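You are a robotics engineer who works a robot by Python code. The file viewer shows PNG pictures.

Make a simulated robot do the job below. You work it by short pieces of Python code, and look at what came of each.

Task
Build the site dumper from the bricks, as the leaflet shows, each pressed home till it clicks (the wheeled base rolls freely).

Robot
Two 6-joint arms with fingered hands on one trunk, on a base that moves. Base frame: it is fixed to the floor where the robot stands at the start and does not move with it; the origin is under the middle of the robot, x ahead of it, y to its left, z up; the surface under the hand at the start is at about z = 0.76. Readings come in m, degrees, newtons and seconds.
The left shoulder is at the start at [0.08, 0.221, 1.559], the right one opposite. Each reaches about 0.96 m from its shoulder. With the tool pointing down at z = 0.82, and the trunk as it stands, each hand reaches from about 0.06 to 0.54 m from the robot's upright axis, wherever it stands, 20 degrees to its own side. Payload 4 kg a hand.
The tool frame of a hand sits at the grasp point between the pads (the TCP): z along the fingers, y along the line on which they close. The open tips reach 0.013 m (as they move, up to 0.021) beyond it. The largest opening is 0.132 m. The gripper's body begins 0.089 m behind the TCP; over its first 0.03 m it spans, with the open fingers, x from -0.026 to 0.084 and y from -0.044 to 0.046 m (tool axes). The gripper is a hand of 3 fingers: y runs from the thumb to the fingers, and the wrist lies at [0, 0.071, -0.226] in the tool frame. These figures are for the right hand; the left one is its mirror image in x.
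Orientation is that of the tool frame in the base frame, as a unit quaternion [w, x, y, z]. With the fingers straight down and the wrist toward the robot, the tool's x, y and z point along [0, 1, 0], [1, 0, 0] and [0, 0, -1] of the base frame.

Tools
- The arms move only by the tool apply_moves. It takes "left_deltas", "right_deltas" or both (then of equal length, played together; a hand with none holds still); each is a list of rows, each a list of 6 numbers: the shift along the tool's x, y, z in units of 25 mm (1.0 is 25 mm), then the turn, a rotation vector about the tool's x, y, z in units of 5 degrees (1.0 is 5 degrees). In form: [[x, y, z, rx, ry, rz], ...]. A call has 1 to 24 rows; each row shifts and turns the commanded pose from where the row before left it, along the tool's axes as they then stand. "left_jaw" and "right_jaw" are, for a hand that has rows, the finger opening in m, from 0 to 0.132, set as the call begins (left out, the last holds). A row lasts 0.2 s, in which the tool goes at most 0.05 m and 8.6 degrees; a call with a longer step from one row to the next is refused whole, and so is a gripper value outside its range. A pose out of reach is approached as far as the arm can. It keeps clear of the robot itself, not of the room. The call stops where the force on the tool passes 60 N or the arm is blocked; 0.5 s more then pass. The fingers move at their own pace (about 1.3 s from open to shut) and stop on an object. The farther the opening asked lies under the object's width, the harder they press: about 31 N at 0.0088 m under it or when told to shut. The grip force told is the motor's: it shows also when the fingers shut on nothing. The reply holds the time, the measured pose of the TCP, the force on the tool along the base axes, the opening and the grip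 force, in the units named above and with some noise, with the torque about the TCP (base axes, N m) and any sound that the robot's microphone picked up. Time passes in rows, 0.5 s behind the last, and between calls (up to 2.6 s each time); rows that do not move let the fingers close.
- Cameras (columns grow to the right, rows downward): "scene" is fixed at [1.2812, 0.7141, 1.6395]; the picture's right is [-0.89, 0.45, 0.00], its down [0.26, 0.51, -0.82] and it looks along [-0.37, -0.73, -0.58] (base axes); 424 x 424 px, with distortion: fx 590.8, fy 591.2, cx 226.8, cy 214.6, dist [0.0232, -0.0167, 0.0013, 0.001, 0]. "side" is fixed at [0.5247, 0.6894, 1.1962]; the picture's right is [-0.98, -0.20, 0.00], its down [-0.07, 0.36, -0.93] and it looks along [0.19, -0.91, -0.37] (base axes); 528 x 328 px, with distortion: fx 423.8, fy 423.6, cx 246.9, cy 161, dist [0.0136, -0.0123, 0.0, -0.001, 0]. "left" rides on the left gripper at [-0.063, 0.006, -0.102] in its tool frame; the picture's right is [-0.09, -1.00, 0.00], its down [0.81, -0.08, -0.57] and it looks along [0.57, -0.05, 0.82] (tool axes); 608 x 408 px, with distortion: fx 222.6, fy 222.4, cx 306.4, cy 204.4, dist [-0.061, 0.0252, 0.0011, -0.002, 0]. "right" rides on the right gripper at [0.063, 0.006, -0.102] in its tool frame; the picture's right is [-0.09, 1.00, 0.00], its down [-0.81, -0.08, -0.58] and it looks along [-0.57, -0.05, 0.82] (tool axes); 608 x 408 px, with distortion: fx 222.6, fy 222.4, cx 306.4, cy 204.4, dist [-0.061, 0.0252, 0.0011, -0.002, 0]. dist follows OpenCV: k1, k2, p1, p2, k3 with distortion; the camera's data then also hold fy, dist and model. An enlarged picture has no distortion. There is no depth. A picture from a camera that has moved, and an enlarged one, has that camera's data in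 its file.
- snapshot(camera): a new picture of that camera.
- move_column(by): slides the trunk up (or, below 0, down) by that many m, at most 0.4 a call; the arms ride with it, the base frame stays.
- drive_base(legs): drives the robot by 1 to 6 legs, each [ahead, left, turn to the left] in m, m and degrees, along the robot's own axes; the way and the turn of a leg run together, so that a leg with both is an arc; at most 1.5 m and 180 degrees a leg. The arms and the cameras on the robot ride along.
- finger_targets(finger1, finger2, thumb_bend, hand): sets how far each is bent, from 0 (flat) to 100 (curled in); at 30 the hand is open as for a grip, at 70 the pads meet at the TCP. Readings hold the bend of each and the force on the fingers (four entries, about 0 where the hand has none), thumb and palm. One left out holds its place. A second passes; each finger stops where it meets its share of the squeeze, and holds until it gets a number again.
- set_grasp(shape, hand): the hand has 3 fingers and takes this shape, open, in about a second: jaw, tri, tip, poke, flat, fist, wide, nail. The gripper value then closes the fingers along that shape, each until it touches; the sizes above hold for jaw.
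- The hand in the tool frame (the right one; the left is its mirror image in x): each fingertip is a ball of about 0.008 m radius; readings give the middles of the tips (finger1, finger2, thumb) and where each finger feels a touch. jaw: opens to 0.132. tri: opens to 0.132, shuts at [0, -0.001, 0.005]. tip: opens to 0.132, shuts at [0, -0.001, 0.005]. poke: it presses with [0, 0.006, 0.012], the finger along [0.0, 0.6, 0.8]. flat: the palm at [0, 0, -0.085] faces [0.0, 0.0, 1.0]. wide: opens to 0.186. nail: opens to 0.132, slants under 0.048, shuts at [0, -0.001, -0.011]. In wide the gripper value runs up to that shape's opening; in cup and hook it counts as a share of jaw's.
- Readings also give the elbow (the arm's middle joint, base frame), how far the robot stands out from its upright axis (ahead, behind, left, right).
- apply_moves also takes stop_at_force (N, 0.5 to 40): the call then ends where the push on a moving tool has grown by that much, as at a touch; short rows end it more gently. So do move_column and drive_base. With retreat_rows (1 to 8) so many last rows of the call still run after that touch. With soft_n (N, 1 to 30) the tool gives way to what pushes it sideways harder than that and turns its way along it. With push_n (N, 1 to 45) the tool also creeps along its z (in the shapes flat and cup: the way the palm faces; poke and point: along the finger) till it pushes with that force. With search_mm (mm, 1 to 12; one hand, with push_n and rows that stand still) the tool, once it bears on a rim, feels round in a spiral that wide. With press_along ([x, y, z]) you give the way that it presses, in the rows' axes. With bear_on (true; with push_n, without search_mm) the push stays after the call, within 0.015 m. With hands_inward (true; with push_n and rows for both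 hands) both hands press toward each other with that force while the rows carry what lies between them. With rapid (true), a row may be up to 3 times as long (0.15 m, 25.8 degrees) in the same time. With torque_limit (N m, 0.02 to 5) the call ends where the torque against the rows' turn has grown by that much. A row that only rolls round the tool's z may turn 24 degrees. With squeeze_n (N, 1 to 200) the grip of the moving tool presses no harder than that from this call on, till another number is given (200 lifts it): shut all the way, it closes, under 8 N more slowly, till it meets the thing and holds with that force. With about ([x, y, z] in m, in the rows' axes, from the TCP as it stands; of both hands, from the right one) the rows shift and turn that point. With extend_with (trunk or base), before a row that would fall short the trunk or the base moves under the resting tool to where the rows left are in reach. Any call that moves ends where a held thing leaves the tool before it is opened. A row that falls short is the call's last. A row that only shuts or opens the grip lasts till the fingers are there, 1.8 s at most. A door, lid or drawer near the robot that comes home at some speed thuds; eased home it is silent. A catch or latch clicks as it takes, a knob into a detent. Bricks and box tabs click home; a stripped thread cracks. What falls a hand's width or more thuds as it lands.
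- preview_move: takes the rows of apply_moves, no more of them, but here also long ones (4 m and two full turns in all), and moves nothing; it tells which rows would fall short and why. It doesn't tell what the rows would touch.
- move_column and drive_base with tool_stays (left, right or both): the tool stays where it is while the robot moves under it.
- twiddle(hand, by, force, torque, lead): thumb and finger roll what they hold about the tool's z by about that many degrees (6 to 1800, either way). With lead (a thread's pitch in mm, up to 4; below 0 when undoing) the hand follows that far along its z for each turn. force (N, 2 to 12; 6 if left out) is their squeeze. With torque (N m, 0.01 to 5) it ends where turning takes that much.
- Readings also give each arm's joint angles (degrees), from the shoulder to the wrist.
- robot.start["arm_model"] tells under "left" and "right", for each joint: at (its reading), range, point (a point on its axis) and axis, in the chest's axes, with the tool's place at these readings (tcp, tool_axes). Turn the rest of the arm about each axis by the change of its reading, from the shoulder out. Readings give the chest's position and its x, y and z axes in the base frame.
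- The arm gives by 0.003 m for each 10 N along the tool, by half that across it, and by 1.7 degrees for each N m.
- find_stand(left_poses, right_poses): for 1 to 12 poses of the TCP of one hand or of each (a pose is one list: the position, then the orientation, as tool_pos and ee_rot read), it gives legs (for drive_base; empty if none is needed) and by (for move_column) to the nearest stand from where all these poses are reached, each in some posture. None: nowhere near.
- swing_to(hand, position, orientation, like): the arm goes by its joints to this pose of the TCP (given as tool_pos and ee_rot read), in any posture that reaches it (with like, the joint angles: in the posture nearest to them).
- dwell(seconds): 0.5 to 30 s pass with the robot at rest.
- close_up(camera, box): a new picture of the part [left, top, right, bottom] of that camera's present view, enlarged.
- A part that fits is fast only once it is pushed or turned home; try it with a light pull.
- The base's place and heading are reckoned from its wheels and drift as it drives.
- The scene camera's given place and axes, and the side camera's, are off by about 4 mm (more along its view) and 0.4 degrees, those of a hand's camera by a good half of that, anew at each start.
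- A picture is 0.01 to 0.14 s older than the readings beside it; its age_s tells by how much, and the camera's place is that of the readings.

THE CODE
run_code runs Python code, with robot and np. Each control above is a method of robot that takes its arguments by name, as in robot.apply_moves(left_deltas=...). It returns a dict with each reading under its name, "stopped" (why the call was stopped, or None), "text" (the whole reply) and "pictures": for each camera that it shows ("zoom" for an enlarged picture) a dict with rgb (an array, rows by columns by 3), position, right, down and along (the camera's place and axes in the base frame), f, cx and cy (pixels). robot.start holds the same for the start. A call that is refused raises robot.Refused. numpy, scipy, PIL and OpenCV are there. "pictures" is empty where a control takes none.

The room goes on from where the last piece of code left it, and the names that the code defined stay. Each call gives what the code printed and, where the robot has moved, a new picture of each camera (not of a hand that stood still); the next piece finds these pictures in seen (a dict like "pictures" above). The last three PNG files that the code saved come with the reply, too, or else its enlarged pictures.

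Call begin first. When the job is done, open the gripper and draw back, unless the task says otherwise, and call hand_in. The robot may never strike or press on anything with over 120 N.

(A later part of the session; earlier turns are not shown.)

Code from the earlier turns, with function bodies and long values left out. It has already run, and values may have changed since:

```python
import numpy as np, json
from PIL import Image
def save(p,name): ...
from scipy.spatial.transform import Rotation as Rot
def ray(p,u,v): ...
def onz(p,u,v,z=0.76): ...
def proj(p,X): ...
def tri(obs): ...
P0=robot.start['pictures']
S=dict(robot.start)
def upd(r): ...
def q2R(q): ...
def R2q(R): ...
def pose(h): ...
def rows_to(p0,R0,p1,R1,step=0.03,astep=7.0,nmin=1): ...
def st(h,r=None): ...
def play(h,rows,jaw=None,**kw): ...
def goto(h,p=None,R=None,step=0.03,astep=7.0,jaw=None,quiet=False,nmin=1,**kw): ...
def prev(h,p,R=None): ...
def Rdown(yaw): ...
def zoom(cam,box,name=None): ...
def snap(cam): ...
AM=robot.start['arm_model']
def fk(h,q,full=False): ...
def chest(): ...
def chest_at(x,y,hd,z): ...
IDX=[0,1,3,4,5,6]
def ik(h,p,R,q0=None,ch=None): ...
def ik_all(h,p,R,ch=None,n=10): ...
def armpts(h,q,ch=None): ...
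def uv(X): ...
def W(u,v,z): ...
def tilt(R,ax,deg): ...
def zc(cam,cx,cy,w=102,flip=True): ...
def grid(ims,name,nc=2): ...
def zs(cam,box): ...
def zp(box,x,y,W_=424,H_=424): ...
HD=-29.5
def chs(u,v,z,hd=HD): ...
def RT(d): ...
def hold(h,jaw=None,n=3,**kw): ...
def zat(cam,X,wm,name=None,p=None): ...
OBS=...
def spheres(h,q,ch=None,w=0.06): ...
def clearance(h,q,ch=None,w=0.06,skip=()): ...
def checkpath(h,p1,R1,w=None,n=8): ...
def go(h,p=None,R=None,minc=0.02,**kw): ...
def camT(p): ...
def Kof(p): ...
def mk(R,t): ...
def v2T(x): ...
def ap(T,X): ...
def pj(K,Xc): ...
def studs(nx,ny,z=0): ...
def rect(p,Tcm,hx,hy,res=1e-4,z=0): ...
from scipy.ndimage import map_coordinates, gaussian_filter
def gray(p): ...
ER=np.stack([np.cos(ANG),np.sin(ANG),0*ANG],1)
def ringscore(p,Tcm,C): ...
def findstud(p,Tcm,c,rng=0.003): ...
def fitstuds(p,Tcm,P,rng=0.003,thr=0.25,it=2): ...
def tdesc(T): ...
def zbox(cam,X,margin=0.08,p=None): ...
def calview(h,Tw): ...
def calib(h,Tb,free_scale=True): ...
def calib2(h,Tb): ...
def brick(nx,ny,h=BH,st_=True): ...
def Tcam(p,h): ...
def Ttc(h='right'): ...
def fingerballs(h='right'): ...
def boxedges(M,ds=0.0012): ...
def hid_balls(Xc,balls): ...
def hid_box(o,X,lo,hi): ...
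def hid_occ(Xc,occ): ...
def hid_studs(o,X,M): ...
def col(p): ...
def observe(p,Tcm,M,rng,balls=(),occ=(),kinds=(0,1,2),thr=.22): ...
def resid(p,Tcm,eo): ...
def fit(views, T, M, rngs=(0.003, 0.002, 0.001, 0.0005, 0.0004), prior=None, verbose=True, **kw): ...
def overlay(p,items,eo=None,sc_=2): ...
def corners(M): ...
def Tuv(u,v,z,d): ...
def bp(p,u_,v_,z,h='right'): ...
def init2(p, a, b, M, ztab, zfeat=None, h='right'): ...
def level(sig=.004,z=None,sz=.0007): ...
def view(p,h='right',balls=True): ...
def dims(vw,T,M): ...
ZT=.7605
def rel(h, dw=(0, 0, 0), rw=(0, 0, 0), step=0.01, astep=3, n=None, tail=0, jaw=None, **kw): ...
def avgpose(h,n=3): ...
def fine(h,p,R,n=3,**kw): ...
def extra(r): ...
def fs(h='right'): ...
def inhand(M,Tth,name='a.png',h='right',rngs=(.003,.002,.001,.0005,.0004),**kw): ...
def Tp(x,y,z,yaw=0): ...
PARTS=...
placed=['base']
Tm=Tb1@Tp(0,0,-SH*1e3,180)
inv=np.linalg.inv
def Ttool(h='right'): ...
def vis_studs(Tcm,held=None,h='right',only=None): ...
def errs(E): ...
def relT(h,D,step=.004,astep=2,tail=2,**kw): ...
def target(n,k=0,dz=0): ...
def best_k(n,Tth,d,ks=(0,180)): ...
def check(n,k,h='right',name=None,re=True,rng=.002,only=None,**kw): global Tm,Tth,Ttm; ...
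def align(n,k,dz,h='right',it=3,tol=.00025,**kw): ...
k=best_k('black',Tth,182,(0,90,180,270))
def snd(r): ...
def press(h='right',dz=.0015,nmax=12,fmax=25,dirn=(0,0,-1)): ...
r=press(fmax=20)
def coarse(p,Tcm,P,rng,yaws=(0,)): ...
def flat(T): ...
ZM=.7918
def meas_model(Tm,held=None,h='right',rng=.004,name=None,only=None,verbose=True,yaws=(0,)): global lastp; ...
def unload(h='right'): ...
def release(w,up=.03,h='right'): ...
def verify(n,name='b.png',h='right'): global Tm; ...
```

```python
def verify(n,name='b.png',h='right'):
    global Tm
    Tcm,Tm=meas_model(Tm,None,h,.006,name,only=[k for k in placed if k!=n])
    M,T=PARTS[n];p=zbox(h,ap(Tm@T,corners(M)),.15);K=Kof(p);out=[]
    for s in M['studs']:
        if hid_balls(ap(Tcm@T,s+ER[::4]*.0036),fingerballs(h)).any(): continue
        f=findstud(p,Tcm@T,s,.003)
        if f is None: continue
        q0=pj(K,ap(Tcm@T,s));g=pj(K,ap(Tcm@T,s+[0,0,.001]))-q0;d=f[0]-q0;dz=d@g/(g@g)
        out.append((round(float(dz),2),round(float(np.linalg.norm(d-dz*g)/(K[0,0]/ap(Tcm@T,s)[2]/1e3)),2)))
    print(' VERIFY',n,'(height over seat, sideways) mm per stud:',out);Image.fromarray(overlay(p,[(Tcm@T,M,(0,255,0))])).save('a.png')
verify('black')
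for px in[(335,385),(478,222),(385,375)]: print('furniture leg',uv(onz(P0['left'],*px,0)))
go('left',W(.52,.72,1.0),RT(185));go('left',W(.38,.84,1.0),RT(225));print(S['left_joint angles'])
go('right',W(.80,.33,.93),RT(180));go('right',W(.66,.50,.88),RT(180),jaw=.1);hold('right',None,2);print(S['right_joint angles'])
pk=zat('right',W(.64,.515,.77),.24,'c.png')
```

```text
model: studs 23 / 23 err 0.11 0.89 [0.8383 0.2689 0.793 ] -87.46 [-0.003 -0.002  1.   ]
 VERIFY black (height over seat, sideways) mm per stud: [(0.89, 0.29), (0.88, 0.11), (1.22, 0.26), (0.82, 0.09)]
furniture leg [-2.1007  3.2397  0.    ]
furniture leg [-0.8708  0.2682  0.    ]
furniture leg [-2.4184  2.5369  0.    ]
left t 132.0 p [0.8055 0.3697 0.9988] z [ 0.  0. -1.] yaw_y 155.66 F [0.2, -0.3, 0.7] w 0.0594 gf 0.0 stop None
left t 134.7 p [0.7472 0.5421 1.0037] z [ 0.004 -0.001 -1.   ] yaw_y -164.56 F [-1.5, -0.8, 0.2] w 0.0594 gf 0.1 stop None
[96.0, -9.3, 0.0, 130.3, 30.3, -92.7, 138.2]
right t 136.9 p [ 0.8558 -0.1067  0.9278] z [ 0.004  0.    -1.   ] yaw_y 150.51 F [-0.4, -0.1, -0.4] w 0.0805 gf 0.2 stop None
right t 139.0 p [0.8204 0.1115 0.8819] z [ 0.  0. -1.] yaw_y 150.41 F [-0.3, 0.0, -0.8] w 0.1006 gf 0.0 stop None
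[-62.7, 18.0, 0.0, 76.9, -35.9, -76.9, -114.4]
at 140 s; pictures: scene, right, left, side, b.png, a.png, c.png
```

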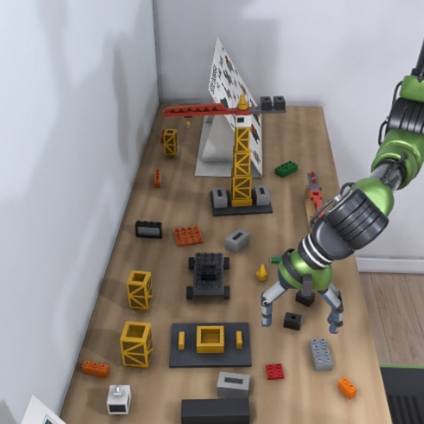

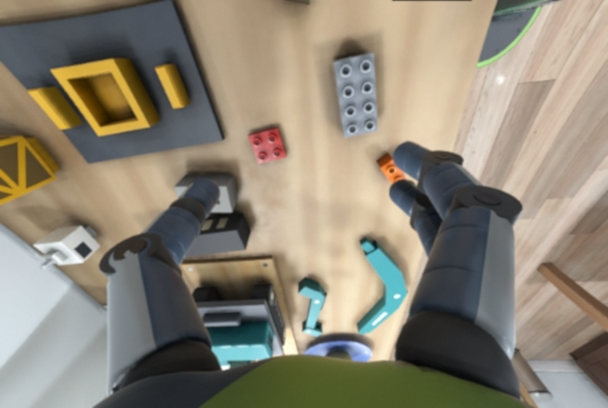

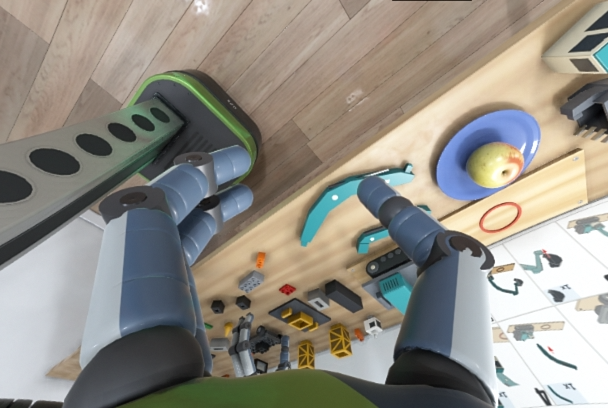

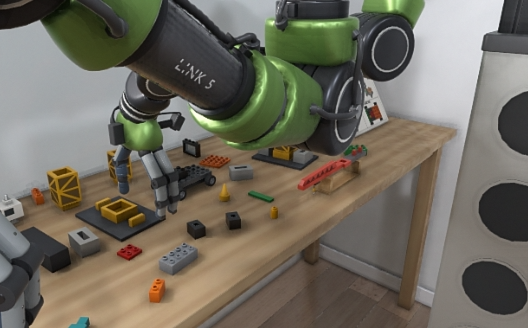

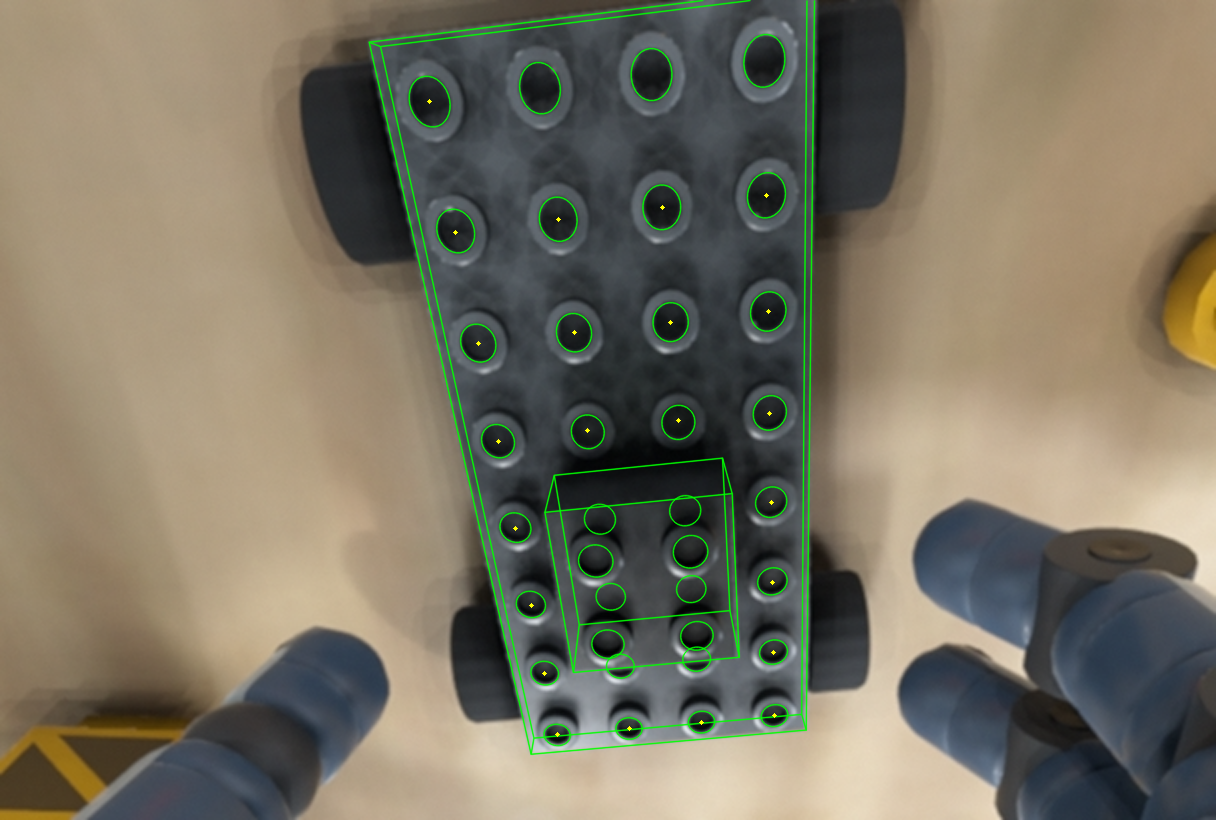

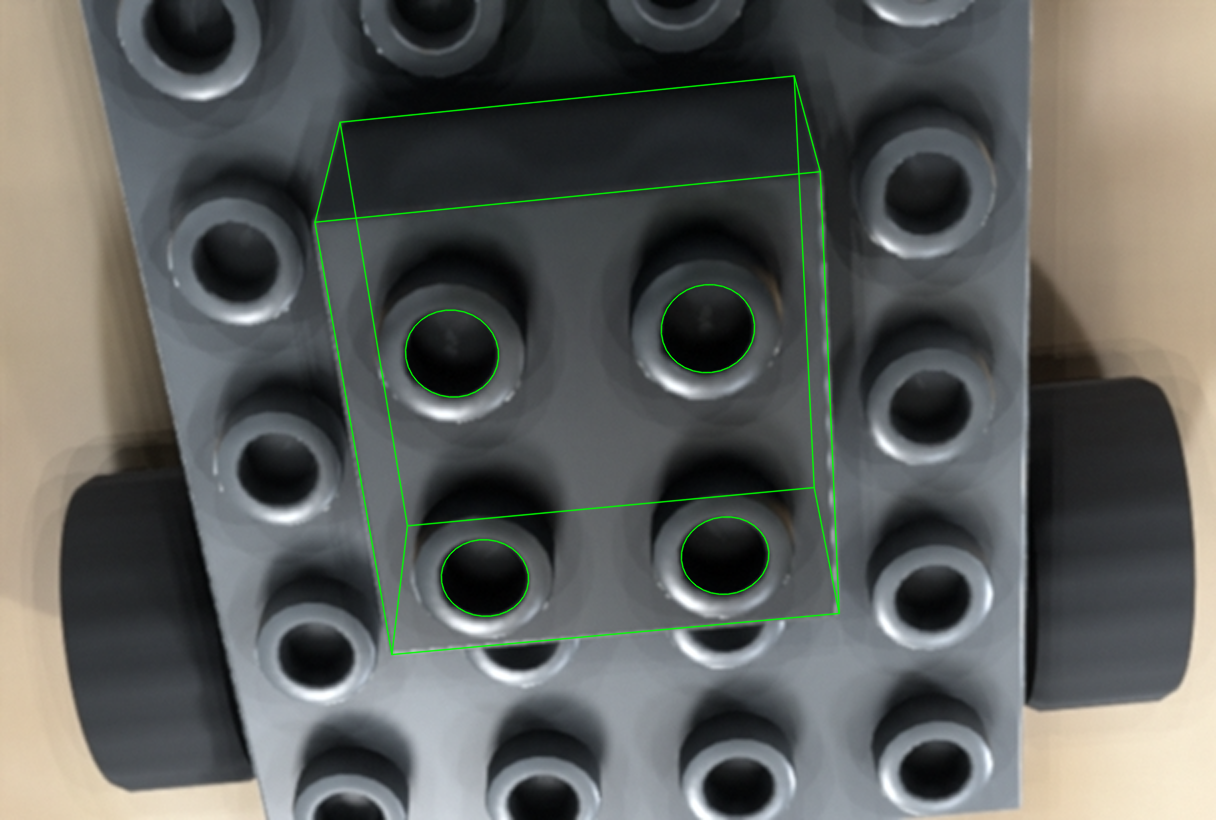

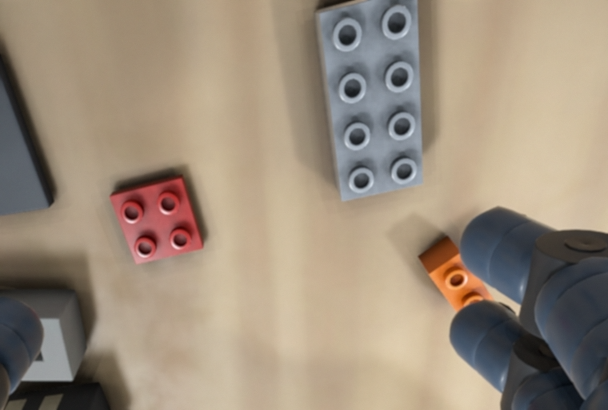

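```python
MR=PARTS['red'][0];MG=PARTS['grey'][0]
def locate(T,M,name=None,h='right',rngs=(.003,.002,.001,.0005,.0004),**kw):
    p=zbox(h,ap(T,corners(M)),.2);vw=view(p,h)
    T,eos=fit([vw],T,M,prior=level(.002,ZT,.0005),rngs=rngs,**kw);print('located',*tdesc(T))
    if name: Image.fromarray(overlay(p,[(vw[1]@T,M,(0,0,255))],eos[0])).save(name)
    return T
Tr=init2(pk,((132+146)/2,(211+246)/2),((168+180)/2,(202+238)/2),MR,ZT);Tr=locate(Tr,MR,'a.png')
Tg=init2(pk,((347+396)/2,(35+22)/2),((361+403)/2,(180+171)/2),MG,ZT);Tg=locate(Tg,MG,'b.png')
print('foot corner',uv(bp(pk,53,205,ZT+.003)),uv(bp(pk,5,70,ZT+.003)),'cw',uv(bp(pk,78,292,ZT+.02)))
def margin(h,q):
    rg=np.array(AM[h]['range'])[IDX];return np.minimum(q[IDX]-rg[:,0],rg[:,1]-q[IDX]).min()
def feas(h,p,d,ch=None,q0=None,R=None):
    q,e=ik(h,p,RT(d) if R is None else R,q0,ch);return q.round(0).astype(int).tolist(),round(e,4)
for vb in(.28,.40,.5):
  for zc_ in(1.46,1.52):
    ch=chs(.284,vb,zc_);print(vb,zc_,feas('right',W(.70,.512,.765),100,ch),feas('right',W(.612,.475,.78),85,ch))
```

```text
fit: edges [171] studs [4] inl 0.96
located [0.698  0.517  0.7614] 188.11 [-0.     0.001  1.   ]
 fit: edges [198] studs [8] inl 0.94
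located [0.6096 0.4774 0.7613] 96.88 [ 0.007 -0.002  1.   ]
foot corner [0.7415 0.5063 0.7635] [0.7436 0.4552 0.7635] cw [0.7356 0.5396 0.7805]
0.28 1.46 ([-58, 46, 0, 12, -25, -83, -33], 0.0362) ([-62, 36, 0, 30, -15, -103, -22], 0.0)
0.28 1.52 ([-57, 41, 0, 12, -26, -74, -30], 0.0647) ([-62, 40, 0, 12, -14, -86, -18], 0.0216)
0.4 1.46 ([-51, 28, 0, 41, -29, -97, -45], 0.0) ([-55, 12, 0, 68, -21, -115, -33], 0.0)
0.4 1.52 ([-51, 38, 0, 12, -30, -78, -36], 0.0137) ([-55, 17, 0, 50, -19, -103, -28], 0.0)
0.5 1.46 ([-43, 12, 0, 65, -33, -100, -56], 0.0) ([-46, -1, 0, 84, -26, -114, -43], 0.0)
0.5 1.52 ([-43, 18, 0, 45, -33, -88, -49], 0.0) ([-46, 3, 0, 69, -25, -104, -38], 0.0)
at 140 s; pictures: a.png, b.png
```

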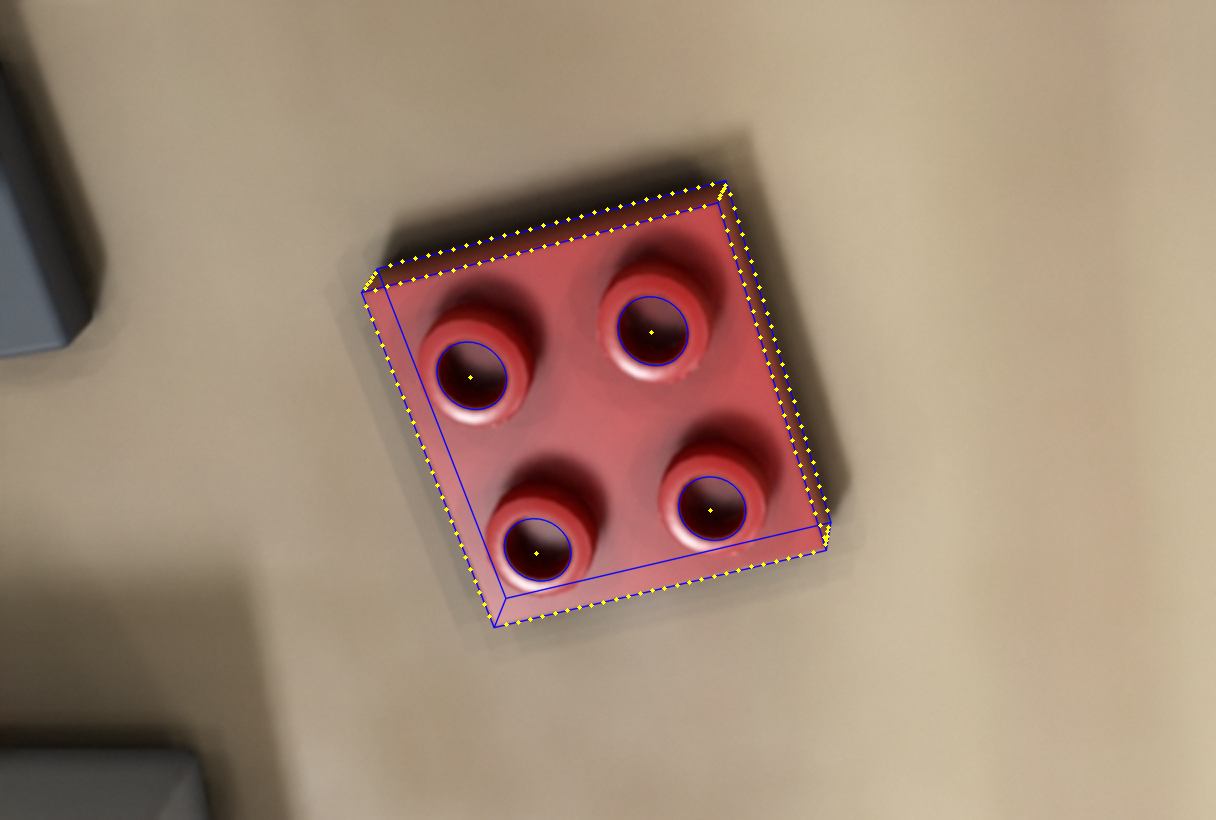

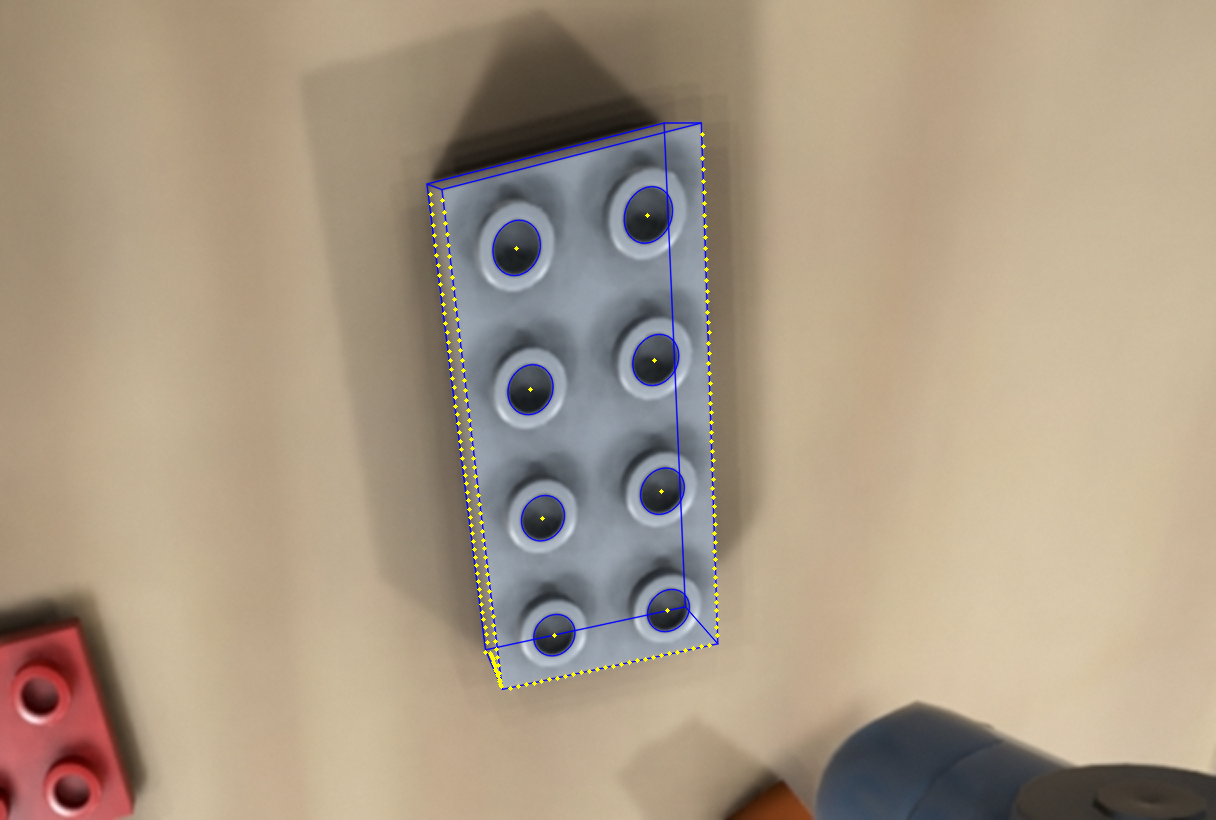

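```python
def stand_eval(poses,ub,vb,zc_,hd=HD,h='right'):
    ch=chs(ub,vb,zc_,hd);m=99;qs=[]
    for p,R in poses:
        best=None
        for q0 in([-25,15,0,75,-25,-70,-120],[-25,30,0,50,-20,-105,-30]):
            q,e=ik(h,p,R,q0,ch)
            if e<1e-3: best=q;break
        if best is None: return -1,qs
        m=min(m,margin(h,best),best[3]-25);qs.append(best.round(0).astype(int).tolist())
    return round(m,1),qs
ps=[(W(.698,.517,.763),RT(98)),(W(.698,.517,.83),RT(98)),(W(.61,.477,.78),RT(97)),(W(.61,.477,.83),RT(97)),(W(.838,.237,.81),RT(182.6))]
for ub in(.284,.33):
  for vb in(.33,.37,.41):
    print(ub,vb,[(z,stand_eval(ps,ub,vb,z)[0]) for z in(1.40,1.43,1.46,1.49)])
```

```text
0.284 0.33 [(1.4, -1), (1.43, -1), (1.46, -1), (1.49, -1)]
0.284 0.37 [(1.4, -1), (1.43, -1), (1.46, -1), (1.49, -1)]
0.284 0.41 [(1.4, -1), (1.43, -1), (1.46, -1), (1.49, -1)]
0.33 0.33 [(1.4, -1), (1.43, -1), (1.46, -1), (1.49, -1)]
0.33 0.37 [(1.4, -1), (1.43, -1), (1.46, -1), (1.49, -1)]
0.33 0.41 [(1.4, -1), (1.43, -1), (1.46, -1), (1.49, -1)]
at 140 s; pictures: none, as the robot has not moved
```

```python
for ub,vb,z in[(.284,.28,1.46),(.284,.37,1.46),(.33,.37,1.46),(.284,.41,1.46),(.284,.45,1.48),(.284,.5,1.50)]:
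    print(ub,vb,z,[stand_eval([p],ub,vb,z) for p in ps])
```

```text
0.284 0.28 1.46 [(-1, []), (-1, []), (np.float64(9.4), [[-64, 34, 0, 34, -21, -102, -31]]), (np.float64(0.9), [[-64, 28, 0, 53, -23, -114, -36]]), (np.float64(19.5), [[-23, 10, 0, 76, -17, -49, -152]])]
0.284 0.37 1.46 [(np.float64(-9.8), [[-53, 42, 0, 15, -27, -88, -36]]), (np.float64(6.3), [[-53, 29, 0, 52, -28, -109, -47]]), (np.float64(4.6), [[-59, 15, 0, 64, -25, -110, -40]]), (-1, []), (np.float64(4.1), [[-12, 6, 0, 81, -8, -48, -168]])]
0.33 0.37 1.46 [(np.float64(14.2), [[-57, 29, 0, 39, -25, -100, -38]]), (np.float64(1.4), [[-57, 23, 0, 61, -27, -114, -45]]), (np.float64(1.2), [[-64, 11, 0, 69, -22, -114, -36]]), (-1, []), (np.float64(5.8), [[-13, -1, 0, 89, -9, -49, -166]])]
0.284 0.41 1.46 [(np.float64(16.6), [[-51, 28, 0, 42, -28, -98, -44]]), (np.float64(4.2), [[-50, 22, 0, 62, -30, -111, -52]]), (np.float64(3.9), [[-56, 9, 0, 72, -27, -111, -44]]), (-1, []), (-1, [])]
0.284 0.45 1.48 [(np.float64(19.2), [[-47, 22, 0, 46, -30, -96, -46]]), (np.float64(6.7), [[-47, 17, 0, 66, -31, -108, -54]]), (np.float64(7.5), [[-53, 5, 0, 74, -28, -108, -46]]), (-1, []), (-1, [])]
0.284 0.5 1.5 [(np.float64(22.0), [[-43, 17, 0, 51, -32, -93, -49]]), (np.float64(10.1), [[-43, 12, 0, 70, -33, -105, -57]]), (np.float64(12.1), [[-48, 0, 0, 76, -30, -103, -49]]), (np.float64(4.5), [[-48, -3, 0, 87, -31, -111, -53]]), (-1, [])]
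at 140 s; pictures: none, as the robot has not moved
```

```python
def base_uv(): x,y,hd=S['robot x, y, heading'];return uv([x,y,0])[:2],hd
def drive_to(ub,vb):
    (u0,v0),hd=base_uv();d=W(ub-u0,vb-v0,0);a=np.radians(hd);ah=d@[np.cos(a),np.sin(a),0];lf=d@[-np.sin(a),np.cos(a),0]
    r=upd(robot.drive_base(legs=[[float(ah),float(lf),0.]]));print('drove',r['stopped'],base_uv(),snd(r))
def column(z):
    r=upd(robot.move_column(by=float(z-S['chest position'][2])));print('column',r['stopped'],S['chest position'][2])
OBS['excav']=([.66,.70,.76],[1.08,1.4,.90]);OBS['cw']=([.735,.535,.76],[.80,.58,.79]);OBS['blk']=([.74,.595,.76],[.86,.64,.795])
go('right',W(.68,.30,.86),RT(130));drive_to(.284,.50);column(1.50)
go('right',W(.698,.517,.85),RT(98));upd(robot.set_grasp(shape='nail',hand='right'));hold('right',.043,8)
go('right',W(.698,.517,.81),RT(98),minc=.008);hold('right',None,2)
Tr=locate(Tr,MR,'a.png',rngs=(.005,.003,.002,.001,.0005,.0004));print(S['right_joint angles']);fs()
```

```text
right t 141.7 p [ 0.7381 -0.0743  0.8593] z [-0.002  0.004 -1.   ] yaw_y 100.55 F [-0.6, 0.0, 0.1] w 0.1006 gf 0.1 stop None
drove None (array([0.2811, 0.5052]), -29.4) []
column None 1.4997
right t 146.2 p [0.8626 0.1069 0.8501] z [-0.002  0.002 -1.   ] yaw_y 68.57 F [0.3, -0.5, 0.2] w 0.1006 gf 0.0 stop None
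right t 151.5 p [0.862  0.1049 0.8125] z [ 0.003 -0.005 -1.   ] yaw_y 68.55 F [1.0, 0.7, 0.3] w 0.043 gf 0.1 stop None
 fit: edges [140] studs [4] inl 0.97
located [0.7006 0.5182 0.7603] 188.19 [-0.002  0.001  1.   ]
[-42.7, 12.0, 0.0, 67.0, -32.9, -102.1, -55.5]
  F [0.6, 0.1, 0.1] M [0.0, 0.01, 0.02] w 0.043 gf 0.1 ff [0.1, 0.0, 0.0, 0.0, 0.1, 0.1] tips [[0.0116, 0.0291, -0.0109], [-0.012, 0.0304, -0.0101], [-0.0005, -0.0301, -0.012]] uv [0.6977 0.5157 0.8129]
at 152 s; pictures: scene, right, left, side, a.png
```

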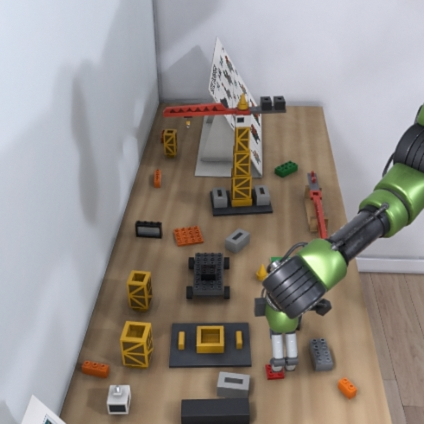

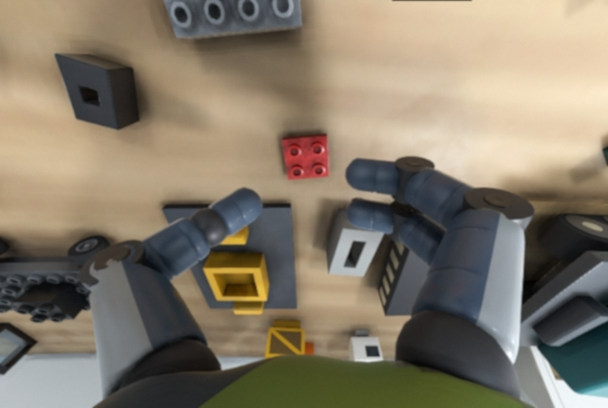

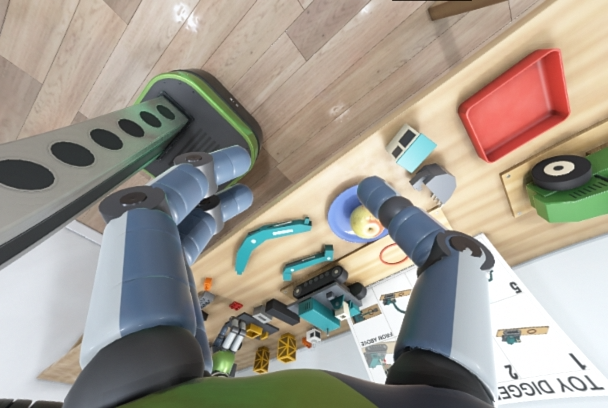

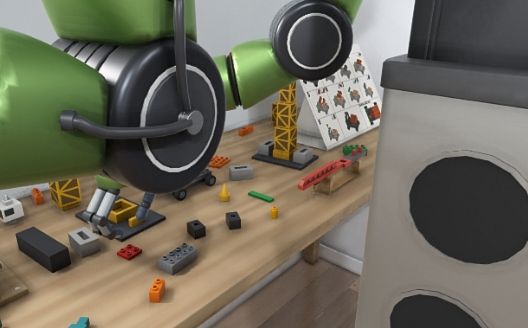

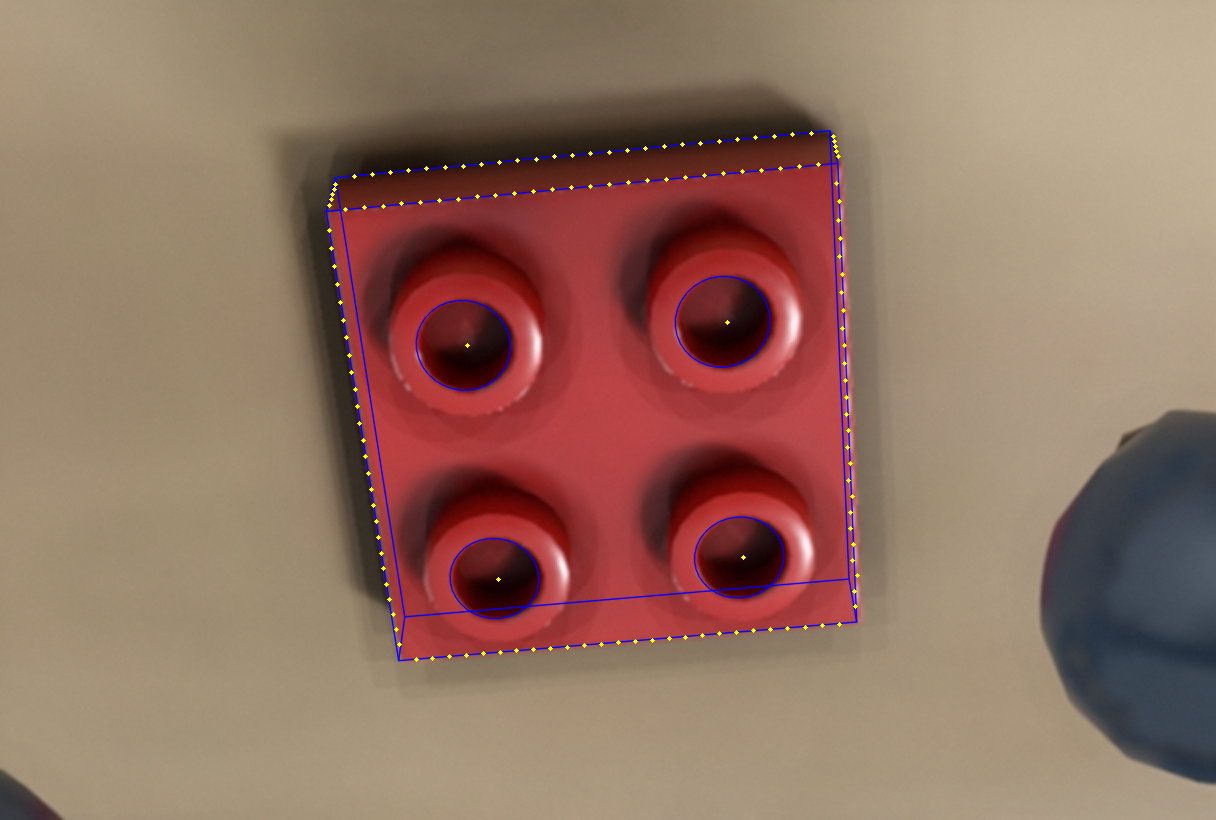

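```python
c=Tr[:3,3];Rg=RT(98.2)
fine('right',[c[0],c[1],.78],Rg);fine('right',[c[0],c[1],.766],Rg);fs()
r=hold('right',None,5,push_n=3);fs();print(snd(r))
Tth=inv(Ttool())@Tr
r=hold('right',0.0,8,push_n=3,squeeze_n=5);fs();print(snd(r))
Tth=inhand(MR,Tth,'b.png')
r=rel('right',[0,0,.024],step=.008,tail=2);fs();print(snd(r))
Tth=inhand(MR,Tth,'a.png')
```

```text
F [-0.9, 0.3, 0.5] M [0.01, 0.02, 0.03] w 0.043 gf 0.0 ff [0.0, 0.1, 0.1, 0.1, 0.0, 0.0] tips [[0.0116, 0.0291, -0.0109], [-0.012, 0.0304, -0.0101], [-0.0005, -0.0301, -0.012]] uv [0.7007 0.5192 0.7683]
  F [-0.4, -0.3, 0.9] M [0.03, 0.0, -0.02] w 0.043 gf 0.1 ff [0.0, 0.0, 0.0, 0.1, 0.0, 0.0] tips [[0.0116, 0.0291, -0.0109], [-0.012, 0.0304, -0.0101], [-0.0005, -0.0301, -0.012]] uv [0.7    0.5186 0.7626]
[]
  F [0.2, 0.5, 2.7] M [-0.06, -0.01, 0.0] w 0.0207 gf 4.9 ff [3.0, 2.7, 0.0, 0.1, 7.0, 0.0] tips [[0.0113, 0.0201, -0.0108], [-0.012, 0.0206, -0.0116], [0.0006, -0.0183, -0.0125]] uv [0.6998 0.5193 0.763 ]
[]
 fit: edges [95] studs [2] inl 0.93
in hand mm [ 0.0276 -0.6328  2.3198] z axis [ 0.1696 -0.0145 -0.9854] x axis [ 0.9854 -0.0094  0.1697]
  F [0.4, -0.7, 0.5] M [-0.03, 0.02, 0.04] w 0.02 gf 4.7 ff [2.5, 2.2, 0.0, 0.0, 5.2, 0.1] tips [[0.0116, 0.019, -0.0099], [-0.0122, 0.0181, -0.0108], [-0.0006, -0.0187, -0.012]] uv [0.6986 0.5181 0.7858]
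[]
 fit: edges [85] studs [1] inl 0.93
in hand mm [ 0.9723 -1.107   1.4883] z axis [ 0.2654 -0.0457 -0.9631] x axis [ 0.964  -0.0018  0.2657]
at 162 s; pictures: scene, right, side, b.png, a.png
```

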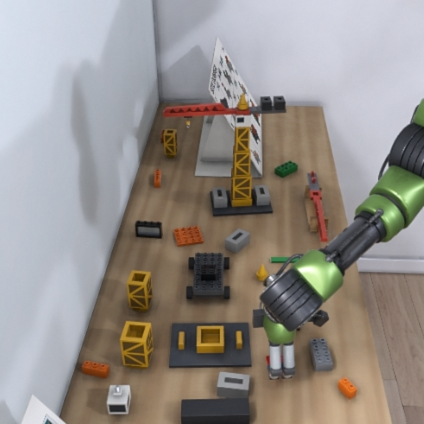

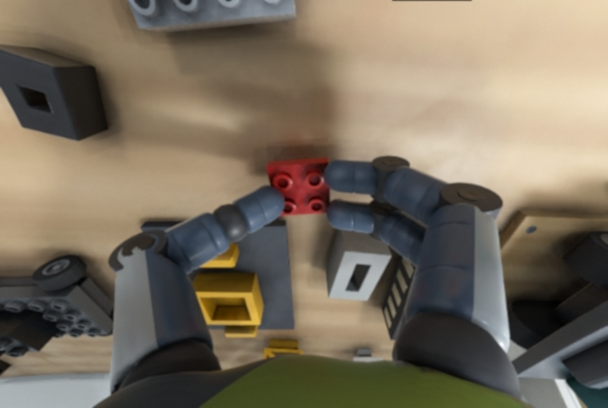

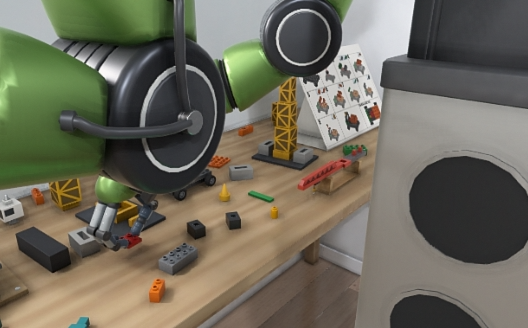

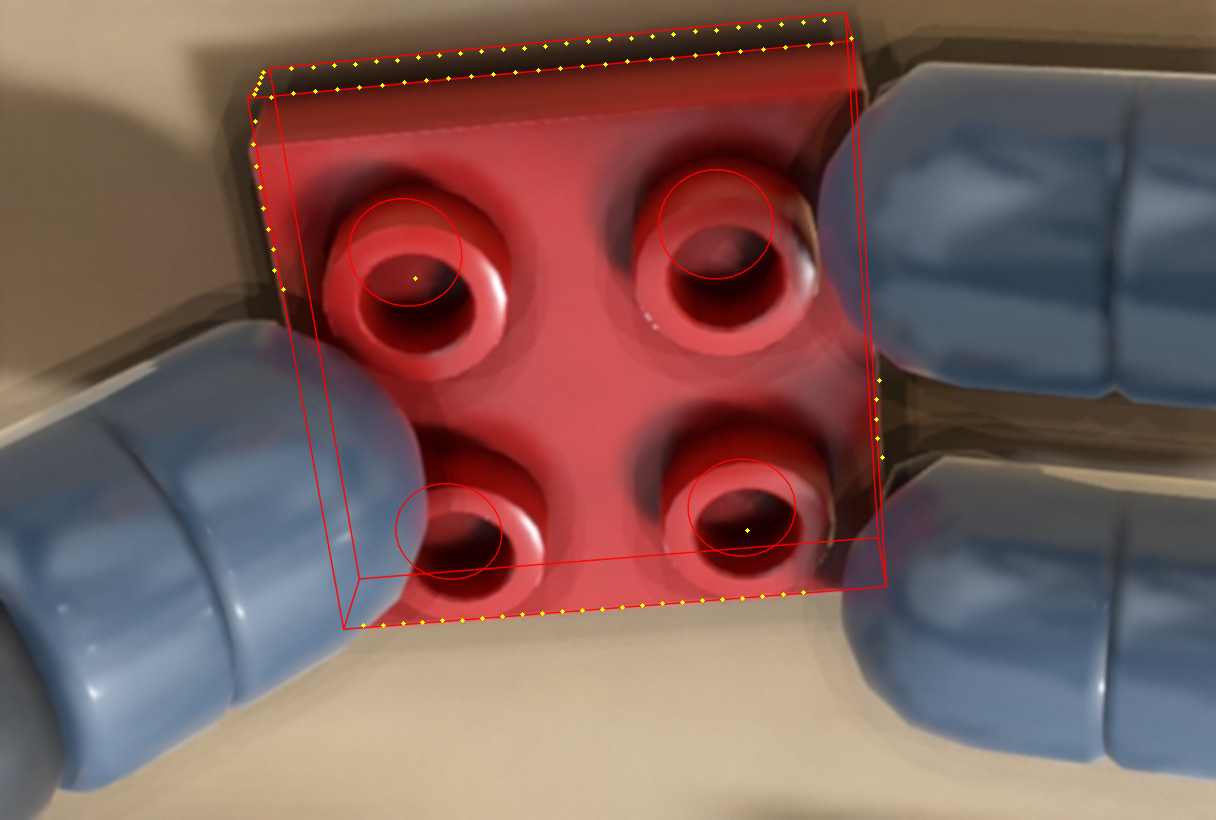

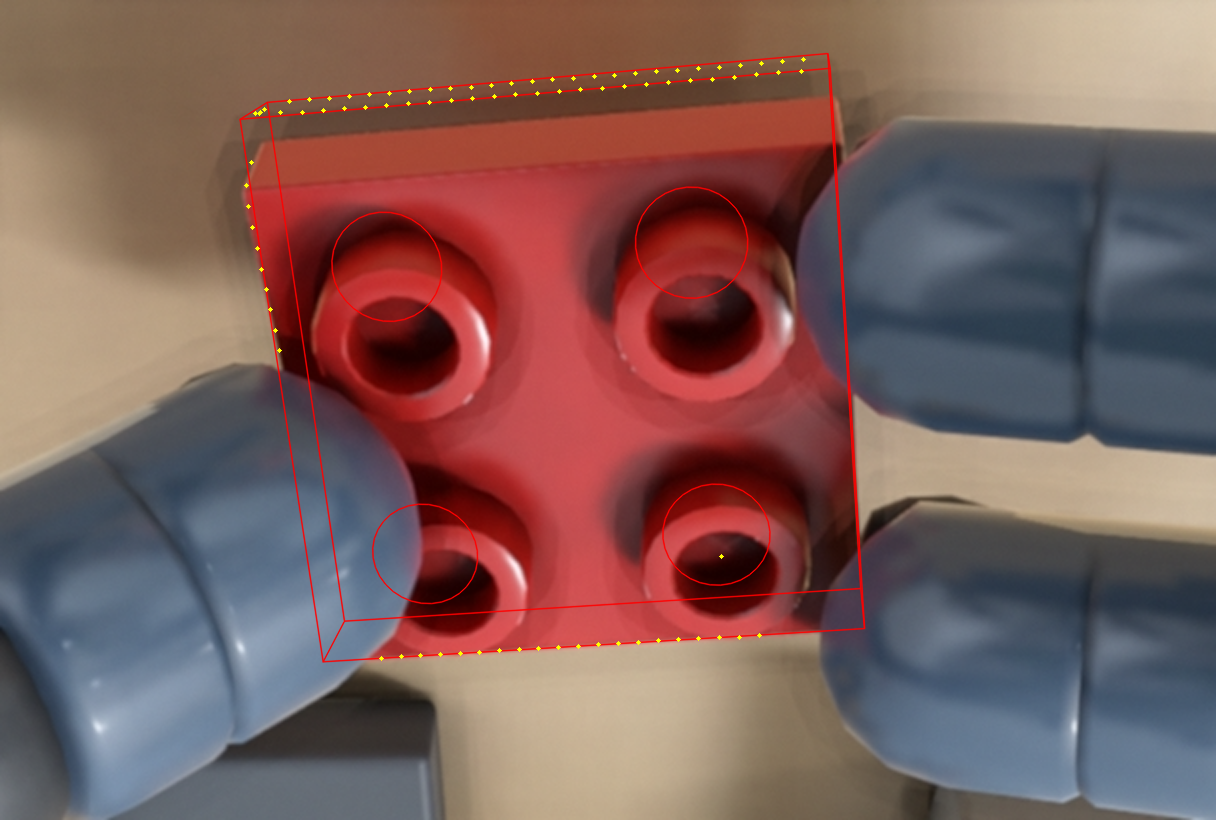

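```python
def cmask(kind):
    def f(lp):
        r,g,b=lp[...,0],lp[...,1],lp[...,2]
        if kind=='red': return (r-g>.38)&(g-b<.3)
        if kind=='orange': return (r-g>.33)&(r-b>.55)
        if kind=='green': return (g-r>.12)&(g-b>.08)
        if kind=='yellow': return (g-b>.5)
    return f
for n,c_ in dict(red='red',green='green',plate='orange',o2='orange',o4='orange',o3a='orange',o3b='orange',tile='green',yellow='yellow').items(): PARTS[n][0]['mask']=cmask(c_)
import inspect
def observe(p,Tcm,M,rng,balls=(),occ=(),kinds=(0,1,2),thr=.2):
    K=Kof(p);H,Wd=p['rgb'].shape[:2];o=np.linalg.inv(Tcm)[:3,3]
    X,Tn,N1,N2,kd=boxedges(M);v=o-X;v/=np.linalg.norm(v,axis=1)[:,None]
    a=(v*N1).sum(1);b=(v*N2).sum(1)
    vis=((a>.08)|(b>.08))&~((a>0)&(a<.08))&~((b>0)&(b<.08))&np.isin(kd,kinds)
    Xc=ap(Tcm,X);vis&=~hid_studs(o,X,M)&~hid_balls(Xc,balls)&~hid_occ(Xc,occ)
    q=pj(K,Xc);vis&=(q[:,0]>4)&(q[:,1]>4)&(q[:,0]<Wd-5)&(q[:,1]<H-5)
    X,Tn,q,kd,sil=X[vis],Tn[vis],q[vis],kd[vis],((a<0)|(b<0))[vis];ppm=K[0,0]/np.median(Xc[:,2])
    t=pj(K,ap(Tcm,X+Tn*1e-4))-q;t/=np.linalg.norm(t,axis=1)[:,None];n=np.c_[-t[:,1],t[:,0]]
    R_=max(2.5,rng*ppm);s=np.arange(-R_-2,R_+2.01,.25);c=col(p)
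    G=q[:,None,None,:]+n[:,None,None,:]*s[None,:,None,None]+t[:,None,None,:]*np.array([-3,-1.5,0,1.5,3])[None,None,:,None]
    pr=np.stack([map_coordinates(c[...,k],[G[...,1],G[...,0]],order=1,mode='nearest').mean(2) for k in range(3)],-1)
    d=(pr[:,8:]-pr[:,:-8])[:,4:-4];g=np.sqrt((d.mean(2)**2)+3*((d-d.mean(2,keepdims=True))**2).sum(2));ss=s[8:-8]
    if 'mask' in M:
        m=M['mask'](pr);A,B=m[:,16:],m[:,:-16]
        g=g*np.where(sil[:,None],np.where(A^B,1,np.where(A&B,.4,.1)),np.where(A&B,1,np.where(A|B,.4,.1)))
    j=(g*np.exp(-.5*(ss/R_*1.0)**2)).argmax(1);gm=g[np.arange(len(j)),j];ok=(gm>.035)&(j>0)&(j<len(ss)-1)
    eo=dict(X=X[ok],n=n[ok],q=(q+n*ss[j][:,None])[ok],w=np.clip(gm[ok]/.2,.3,1)*np.where(kd[ok]==1,.6,1))
    SX=[];SQ=[]
    for cst in M['studs']:
        rc=ap(Tcm,cst+ER[::4]*.0030)
        if (hid_balls(rc,balls)|hid_occ(rc,occ)).sum()>1: continue
        f=findstud(p,Tcm,cst,max(rng,.0008))
        if f is not None and f[1]>thr: SX.append(cst);SQ.append(f[0])
    eo['SX']=np.array(SX).reshape(-1,3);eo['SQ']=np.array(SQ).reshape(-1,2);eo['ppm']=ppm
    return eo
def inhand(M,Tth,name='a.png',h='right',rngs=(.002,.001,.0005,.0004),pre=.003,**kw):
    global lasth
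    p=zbox(h,ap(Ttool(h)@Tth,corners(M)),.14);vw=(p,inv(Ttc(h)),fingerballs(h));lasth=p
    if pre and len(M['studs'])>1: Tth=Ttc(h)@coarse(p,vw[1]@Tth,M['studs'],pre)
    T,eos=fit([vw],Tth,M,rngs=rngs,**kw)
    if name: Image.fromarray(overlay(p,[(vw[1]@T,M,(255,255,255))],eos[0])).save(name)
    print('in hand mm',(T[:3,3]*1e3).round(2),'z axis',T[:3,2].round(3),'x axis',T[:3,0].round(3))
    return T
Tth=mk(np.diag([1.,-1,-1]),[0,-.001,.0]);Tth=inhand(MR,Tth,'a.png',pre=.004)
zat('side',pose('right')[0],.1,'b.png');
```

```text
fit: edges [78] studs [3] inl 0.99
in hand mm [-0.74 -1.01  2.79] z axis [ 0.008 -0.027 -1.   ] x axis [1.    0.002 0.008]
at 162 s; pictures: a.png, b.png
```

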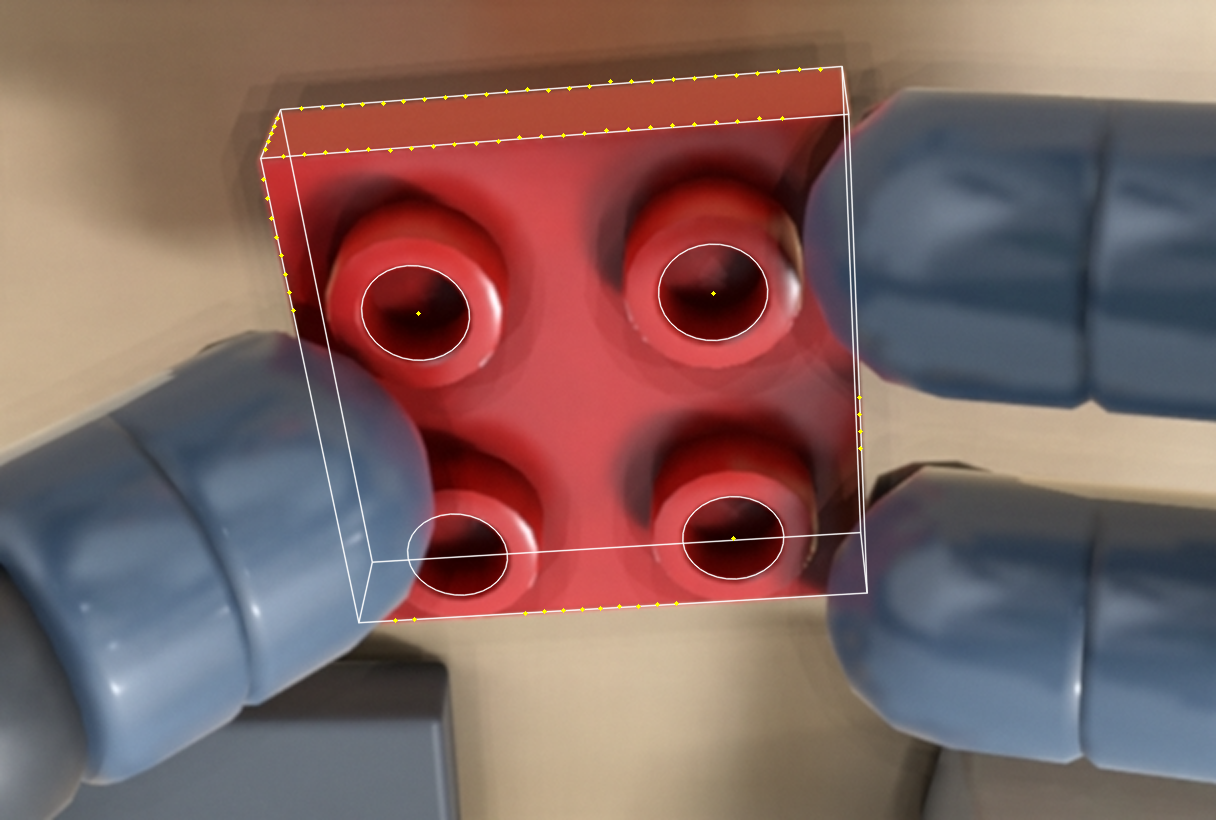

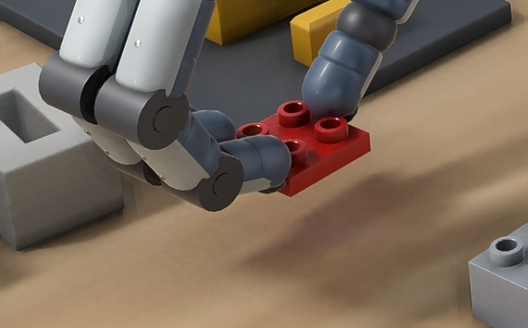

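```python
Tm=mk(np.eye(3),W(.0026,.0012,0))@flat(Tm)
k=best_k('red',Tth,92,(0,90,180,270));print(k)
go('right',W(.70,.515,.845),step=.01,minc=.008)
Tt=Tm@target('red',k,.035)@inv(Tth);go('right',Tt[:3,3],Tt[:3,:3],step=.015);print(S['right_joint angles'])
Tt=Tm@target('red',k,.016)@inv(Tth);go('right',Tt[:3,3],Tt[:3,:3],step=.008);hold('right',None,2)
E=align('red',k,.008,name='b.png',only=['base']);fs()
```

```text
270
right t 163.3 p [0.863  0.1029 0.8461] z [ 0.  0. -1.] yaw_y 68.68 F [-0.3, -0.8, 0.2] w 0.02 gf 5.1 stop None
right t 167.5 p [ 0.8734 -0.1616  0.8487] z [-0.019 -0.018 -1.   ] yaw_y 63.3 F [-0.4, 1.6, 0.0] w 0.0214 gf 4.7 stop None
[-9.5, 17.3, 0.0, 65.5, -41.0, -89.4, -80.5]
right t 168.5 p [ 0.8714 -0.1658  0.8298] z [-0.021 -0.018 -1.   ] yaw_y 63.3 F [0.7, 0.1, 0.8] w 0.0214 gf 4.8 stop None
 fit: edges [78] studs [4] inl 0.95
in hand mm [-0.7  -1.14  2.51] z axis [ 0.003 -0.022 -1.   ] x axis [ 1.    -0.004  0.003]
 model: studs 18 / 18 err 0.14 0.68 [0.839  0.271  0.7926] -87.52 [-0.005 -0.003  1.   ]
 brick vs seat: pos mm [-2.81  2.76 14.98] rot deg [ 0.56 -0.6   0.52]
 model: studs 14 / 14 err 0.16 0.62 [0.8382 0.2712 0.7916] -87.47 [-0.006 -0.001  1.   ]
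 brick vs seat: pos mm [0.12 0.66 8.73] rot deg [ 0.53 -0.16  0.02]
 model: studs 14 / 14 err 0.13 0.6 [0.8375 0.27   0.7921] -87.52 [-0.004 -0.004  1.   ]
 brick vs seat: pos mm [0.19 0.06 7.05] rot deg [-0.44  0.28 -0.5 ]
 model: studs 14 / 14 err 0.15 0.54 [0.8384 0.2717 0.7927] -87.43 [-0.004 -0.001  1.   ]
 brick vs seat: pos mm [-0.55 -0.32  8.19] rot deg [ 0.08 -0.29 -0.02]
  F [-0.4, -0.1, 0.2] M [0.01, 0.01, 0.02] w 0.0211 gf 5.3 ff [2.3, 1.8, 0.1, 0.1, 4.3, 0.0] tips [[0.0116, 0.019, -0.0099], [-0.0122, 0.0181, -0.0108], [-0.0001, -0.0195, -0.0119]] uv [0.8379 0.2875 0.8224]
at 171 s; pictures: scene, right, side, a.png, b.png
```

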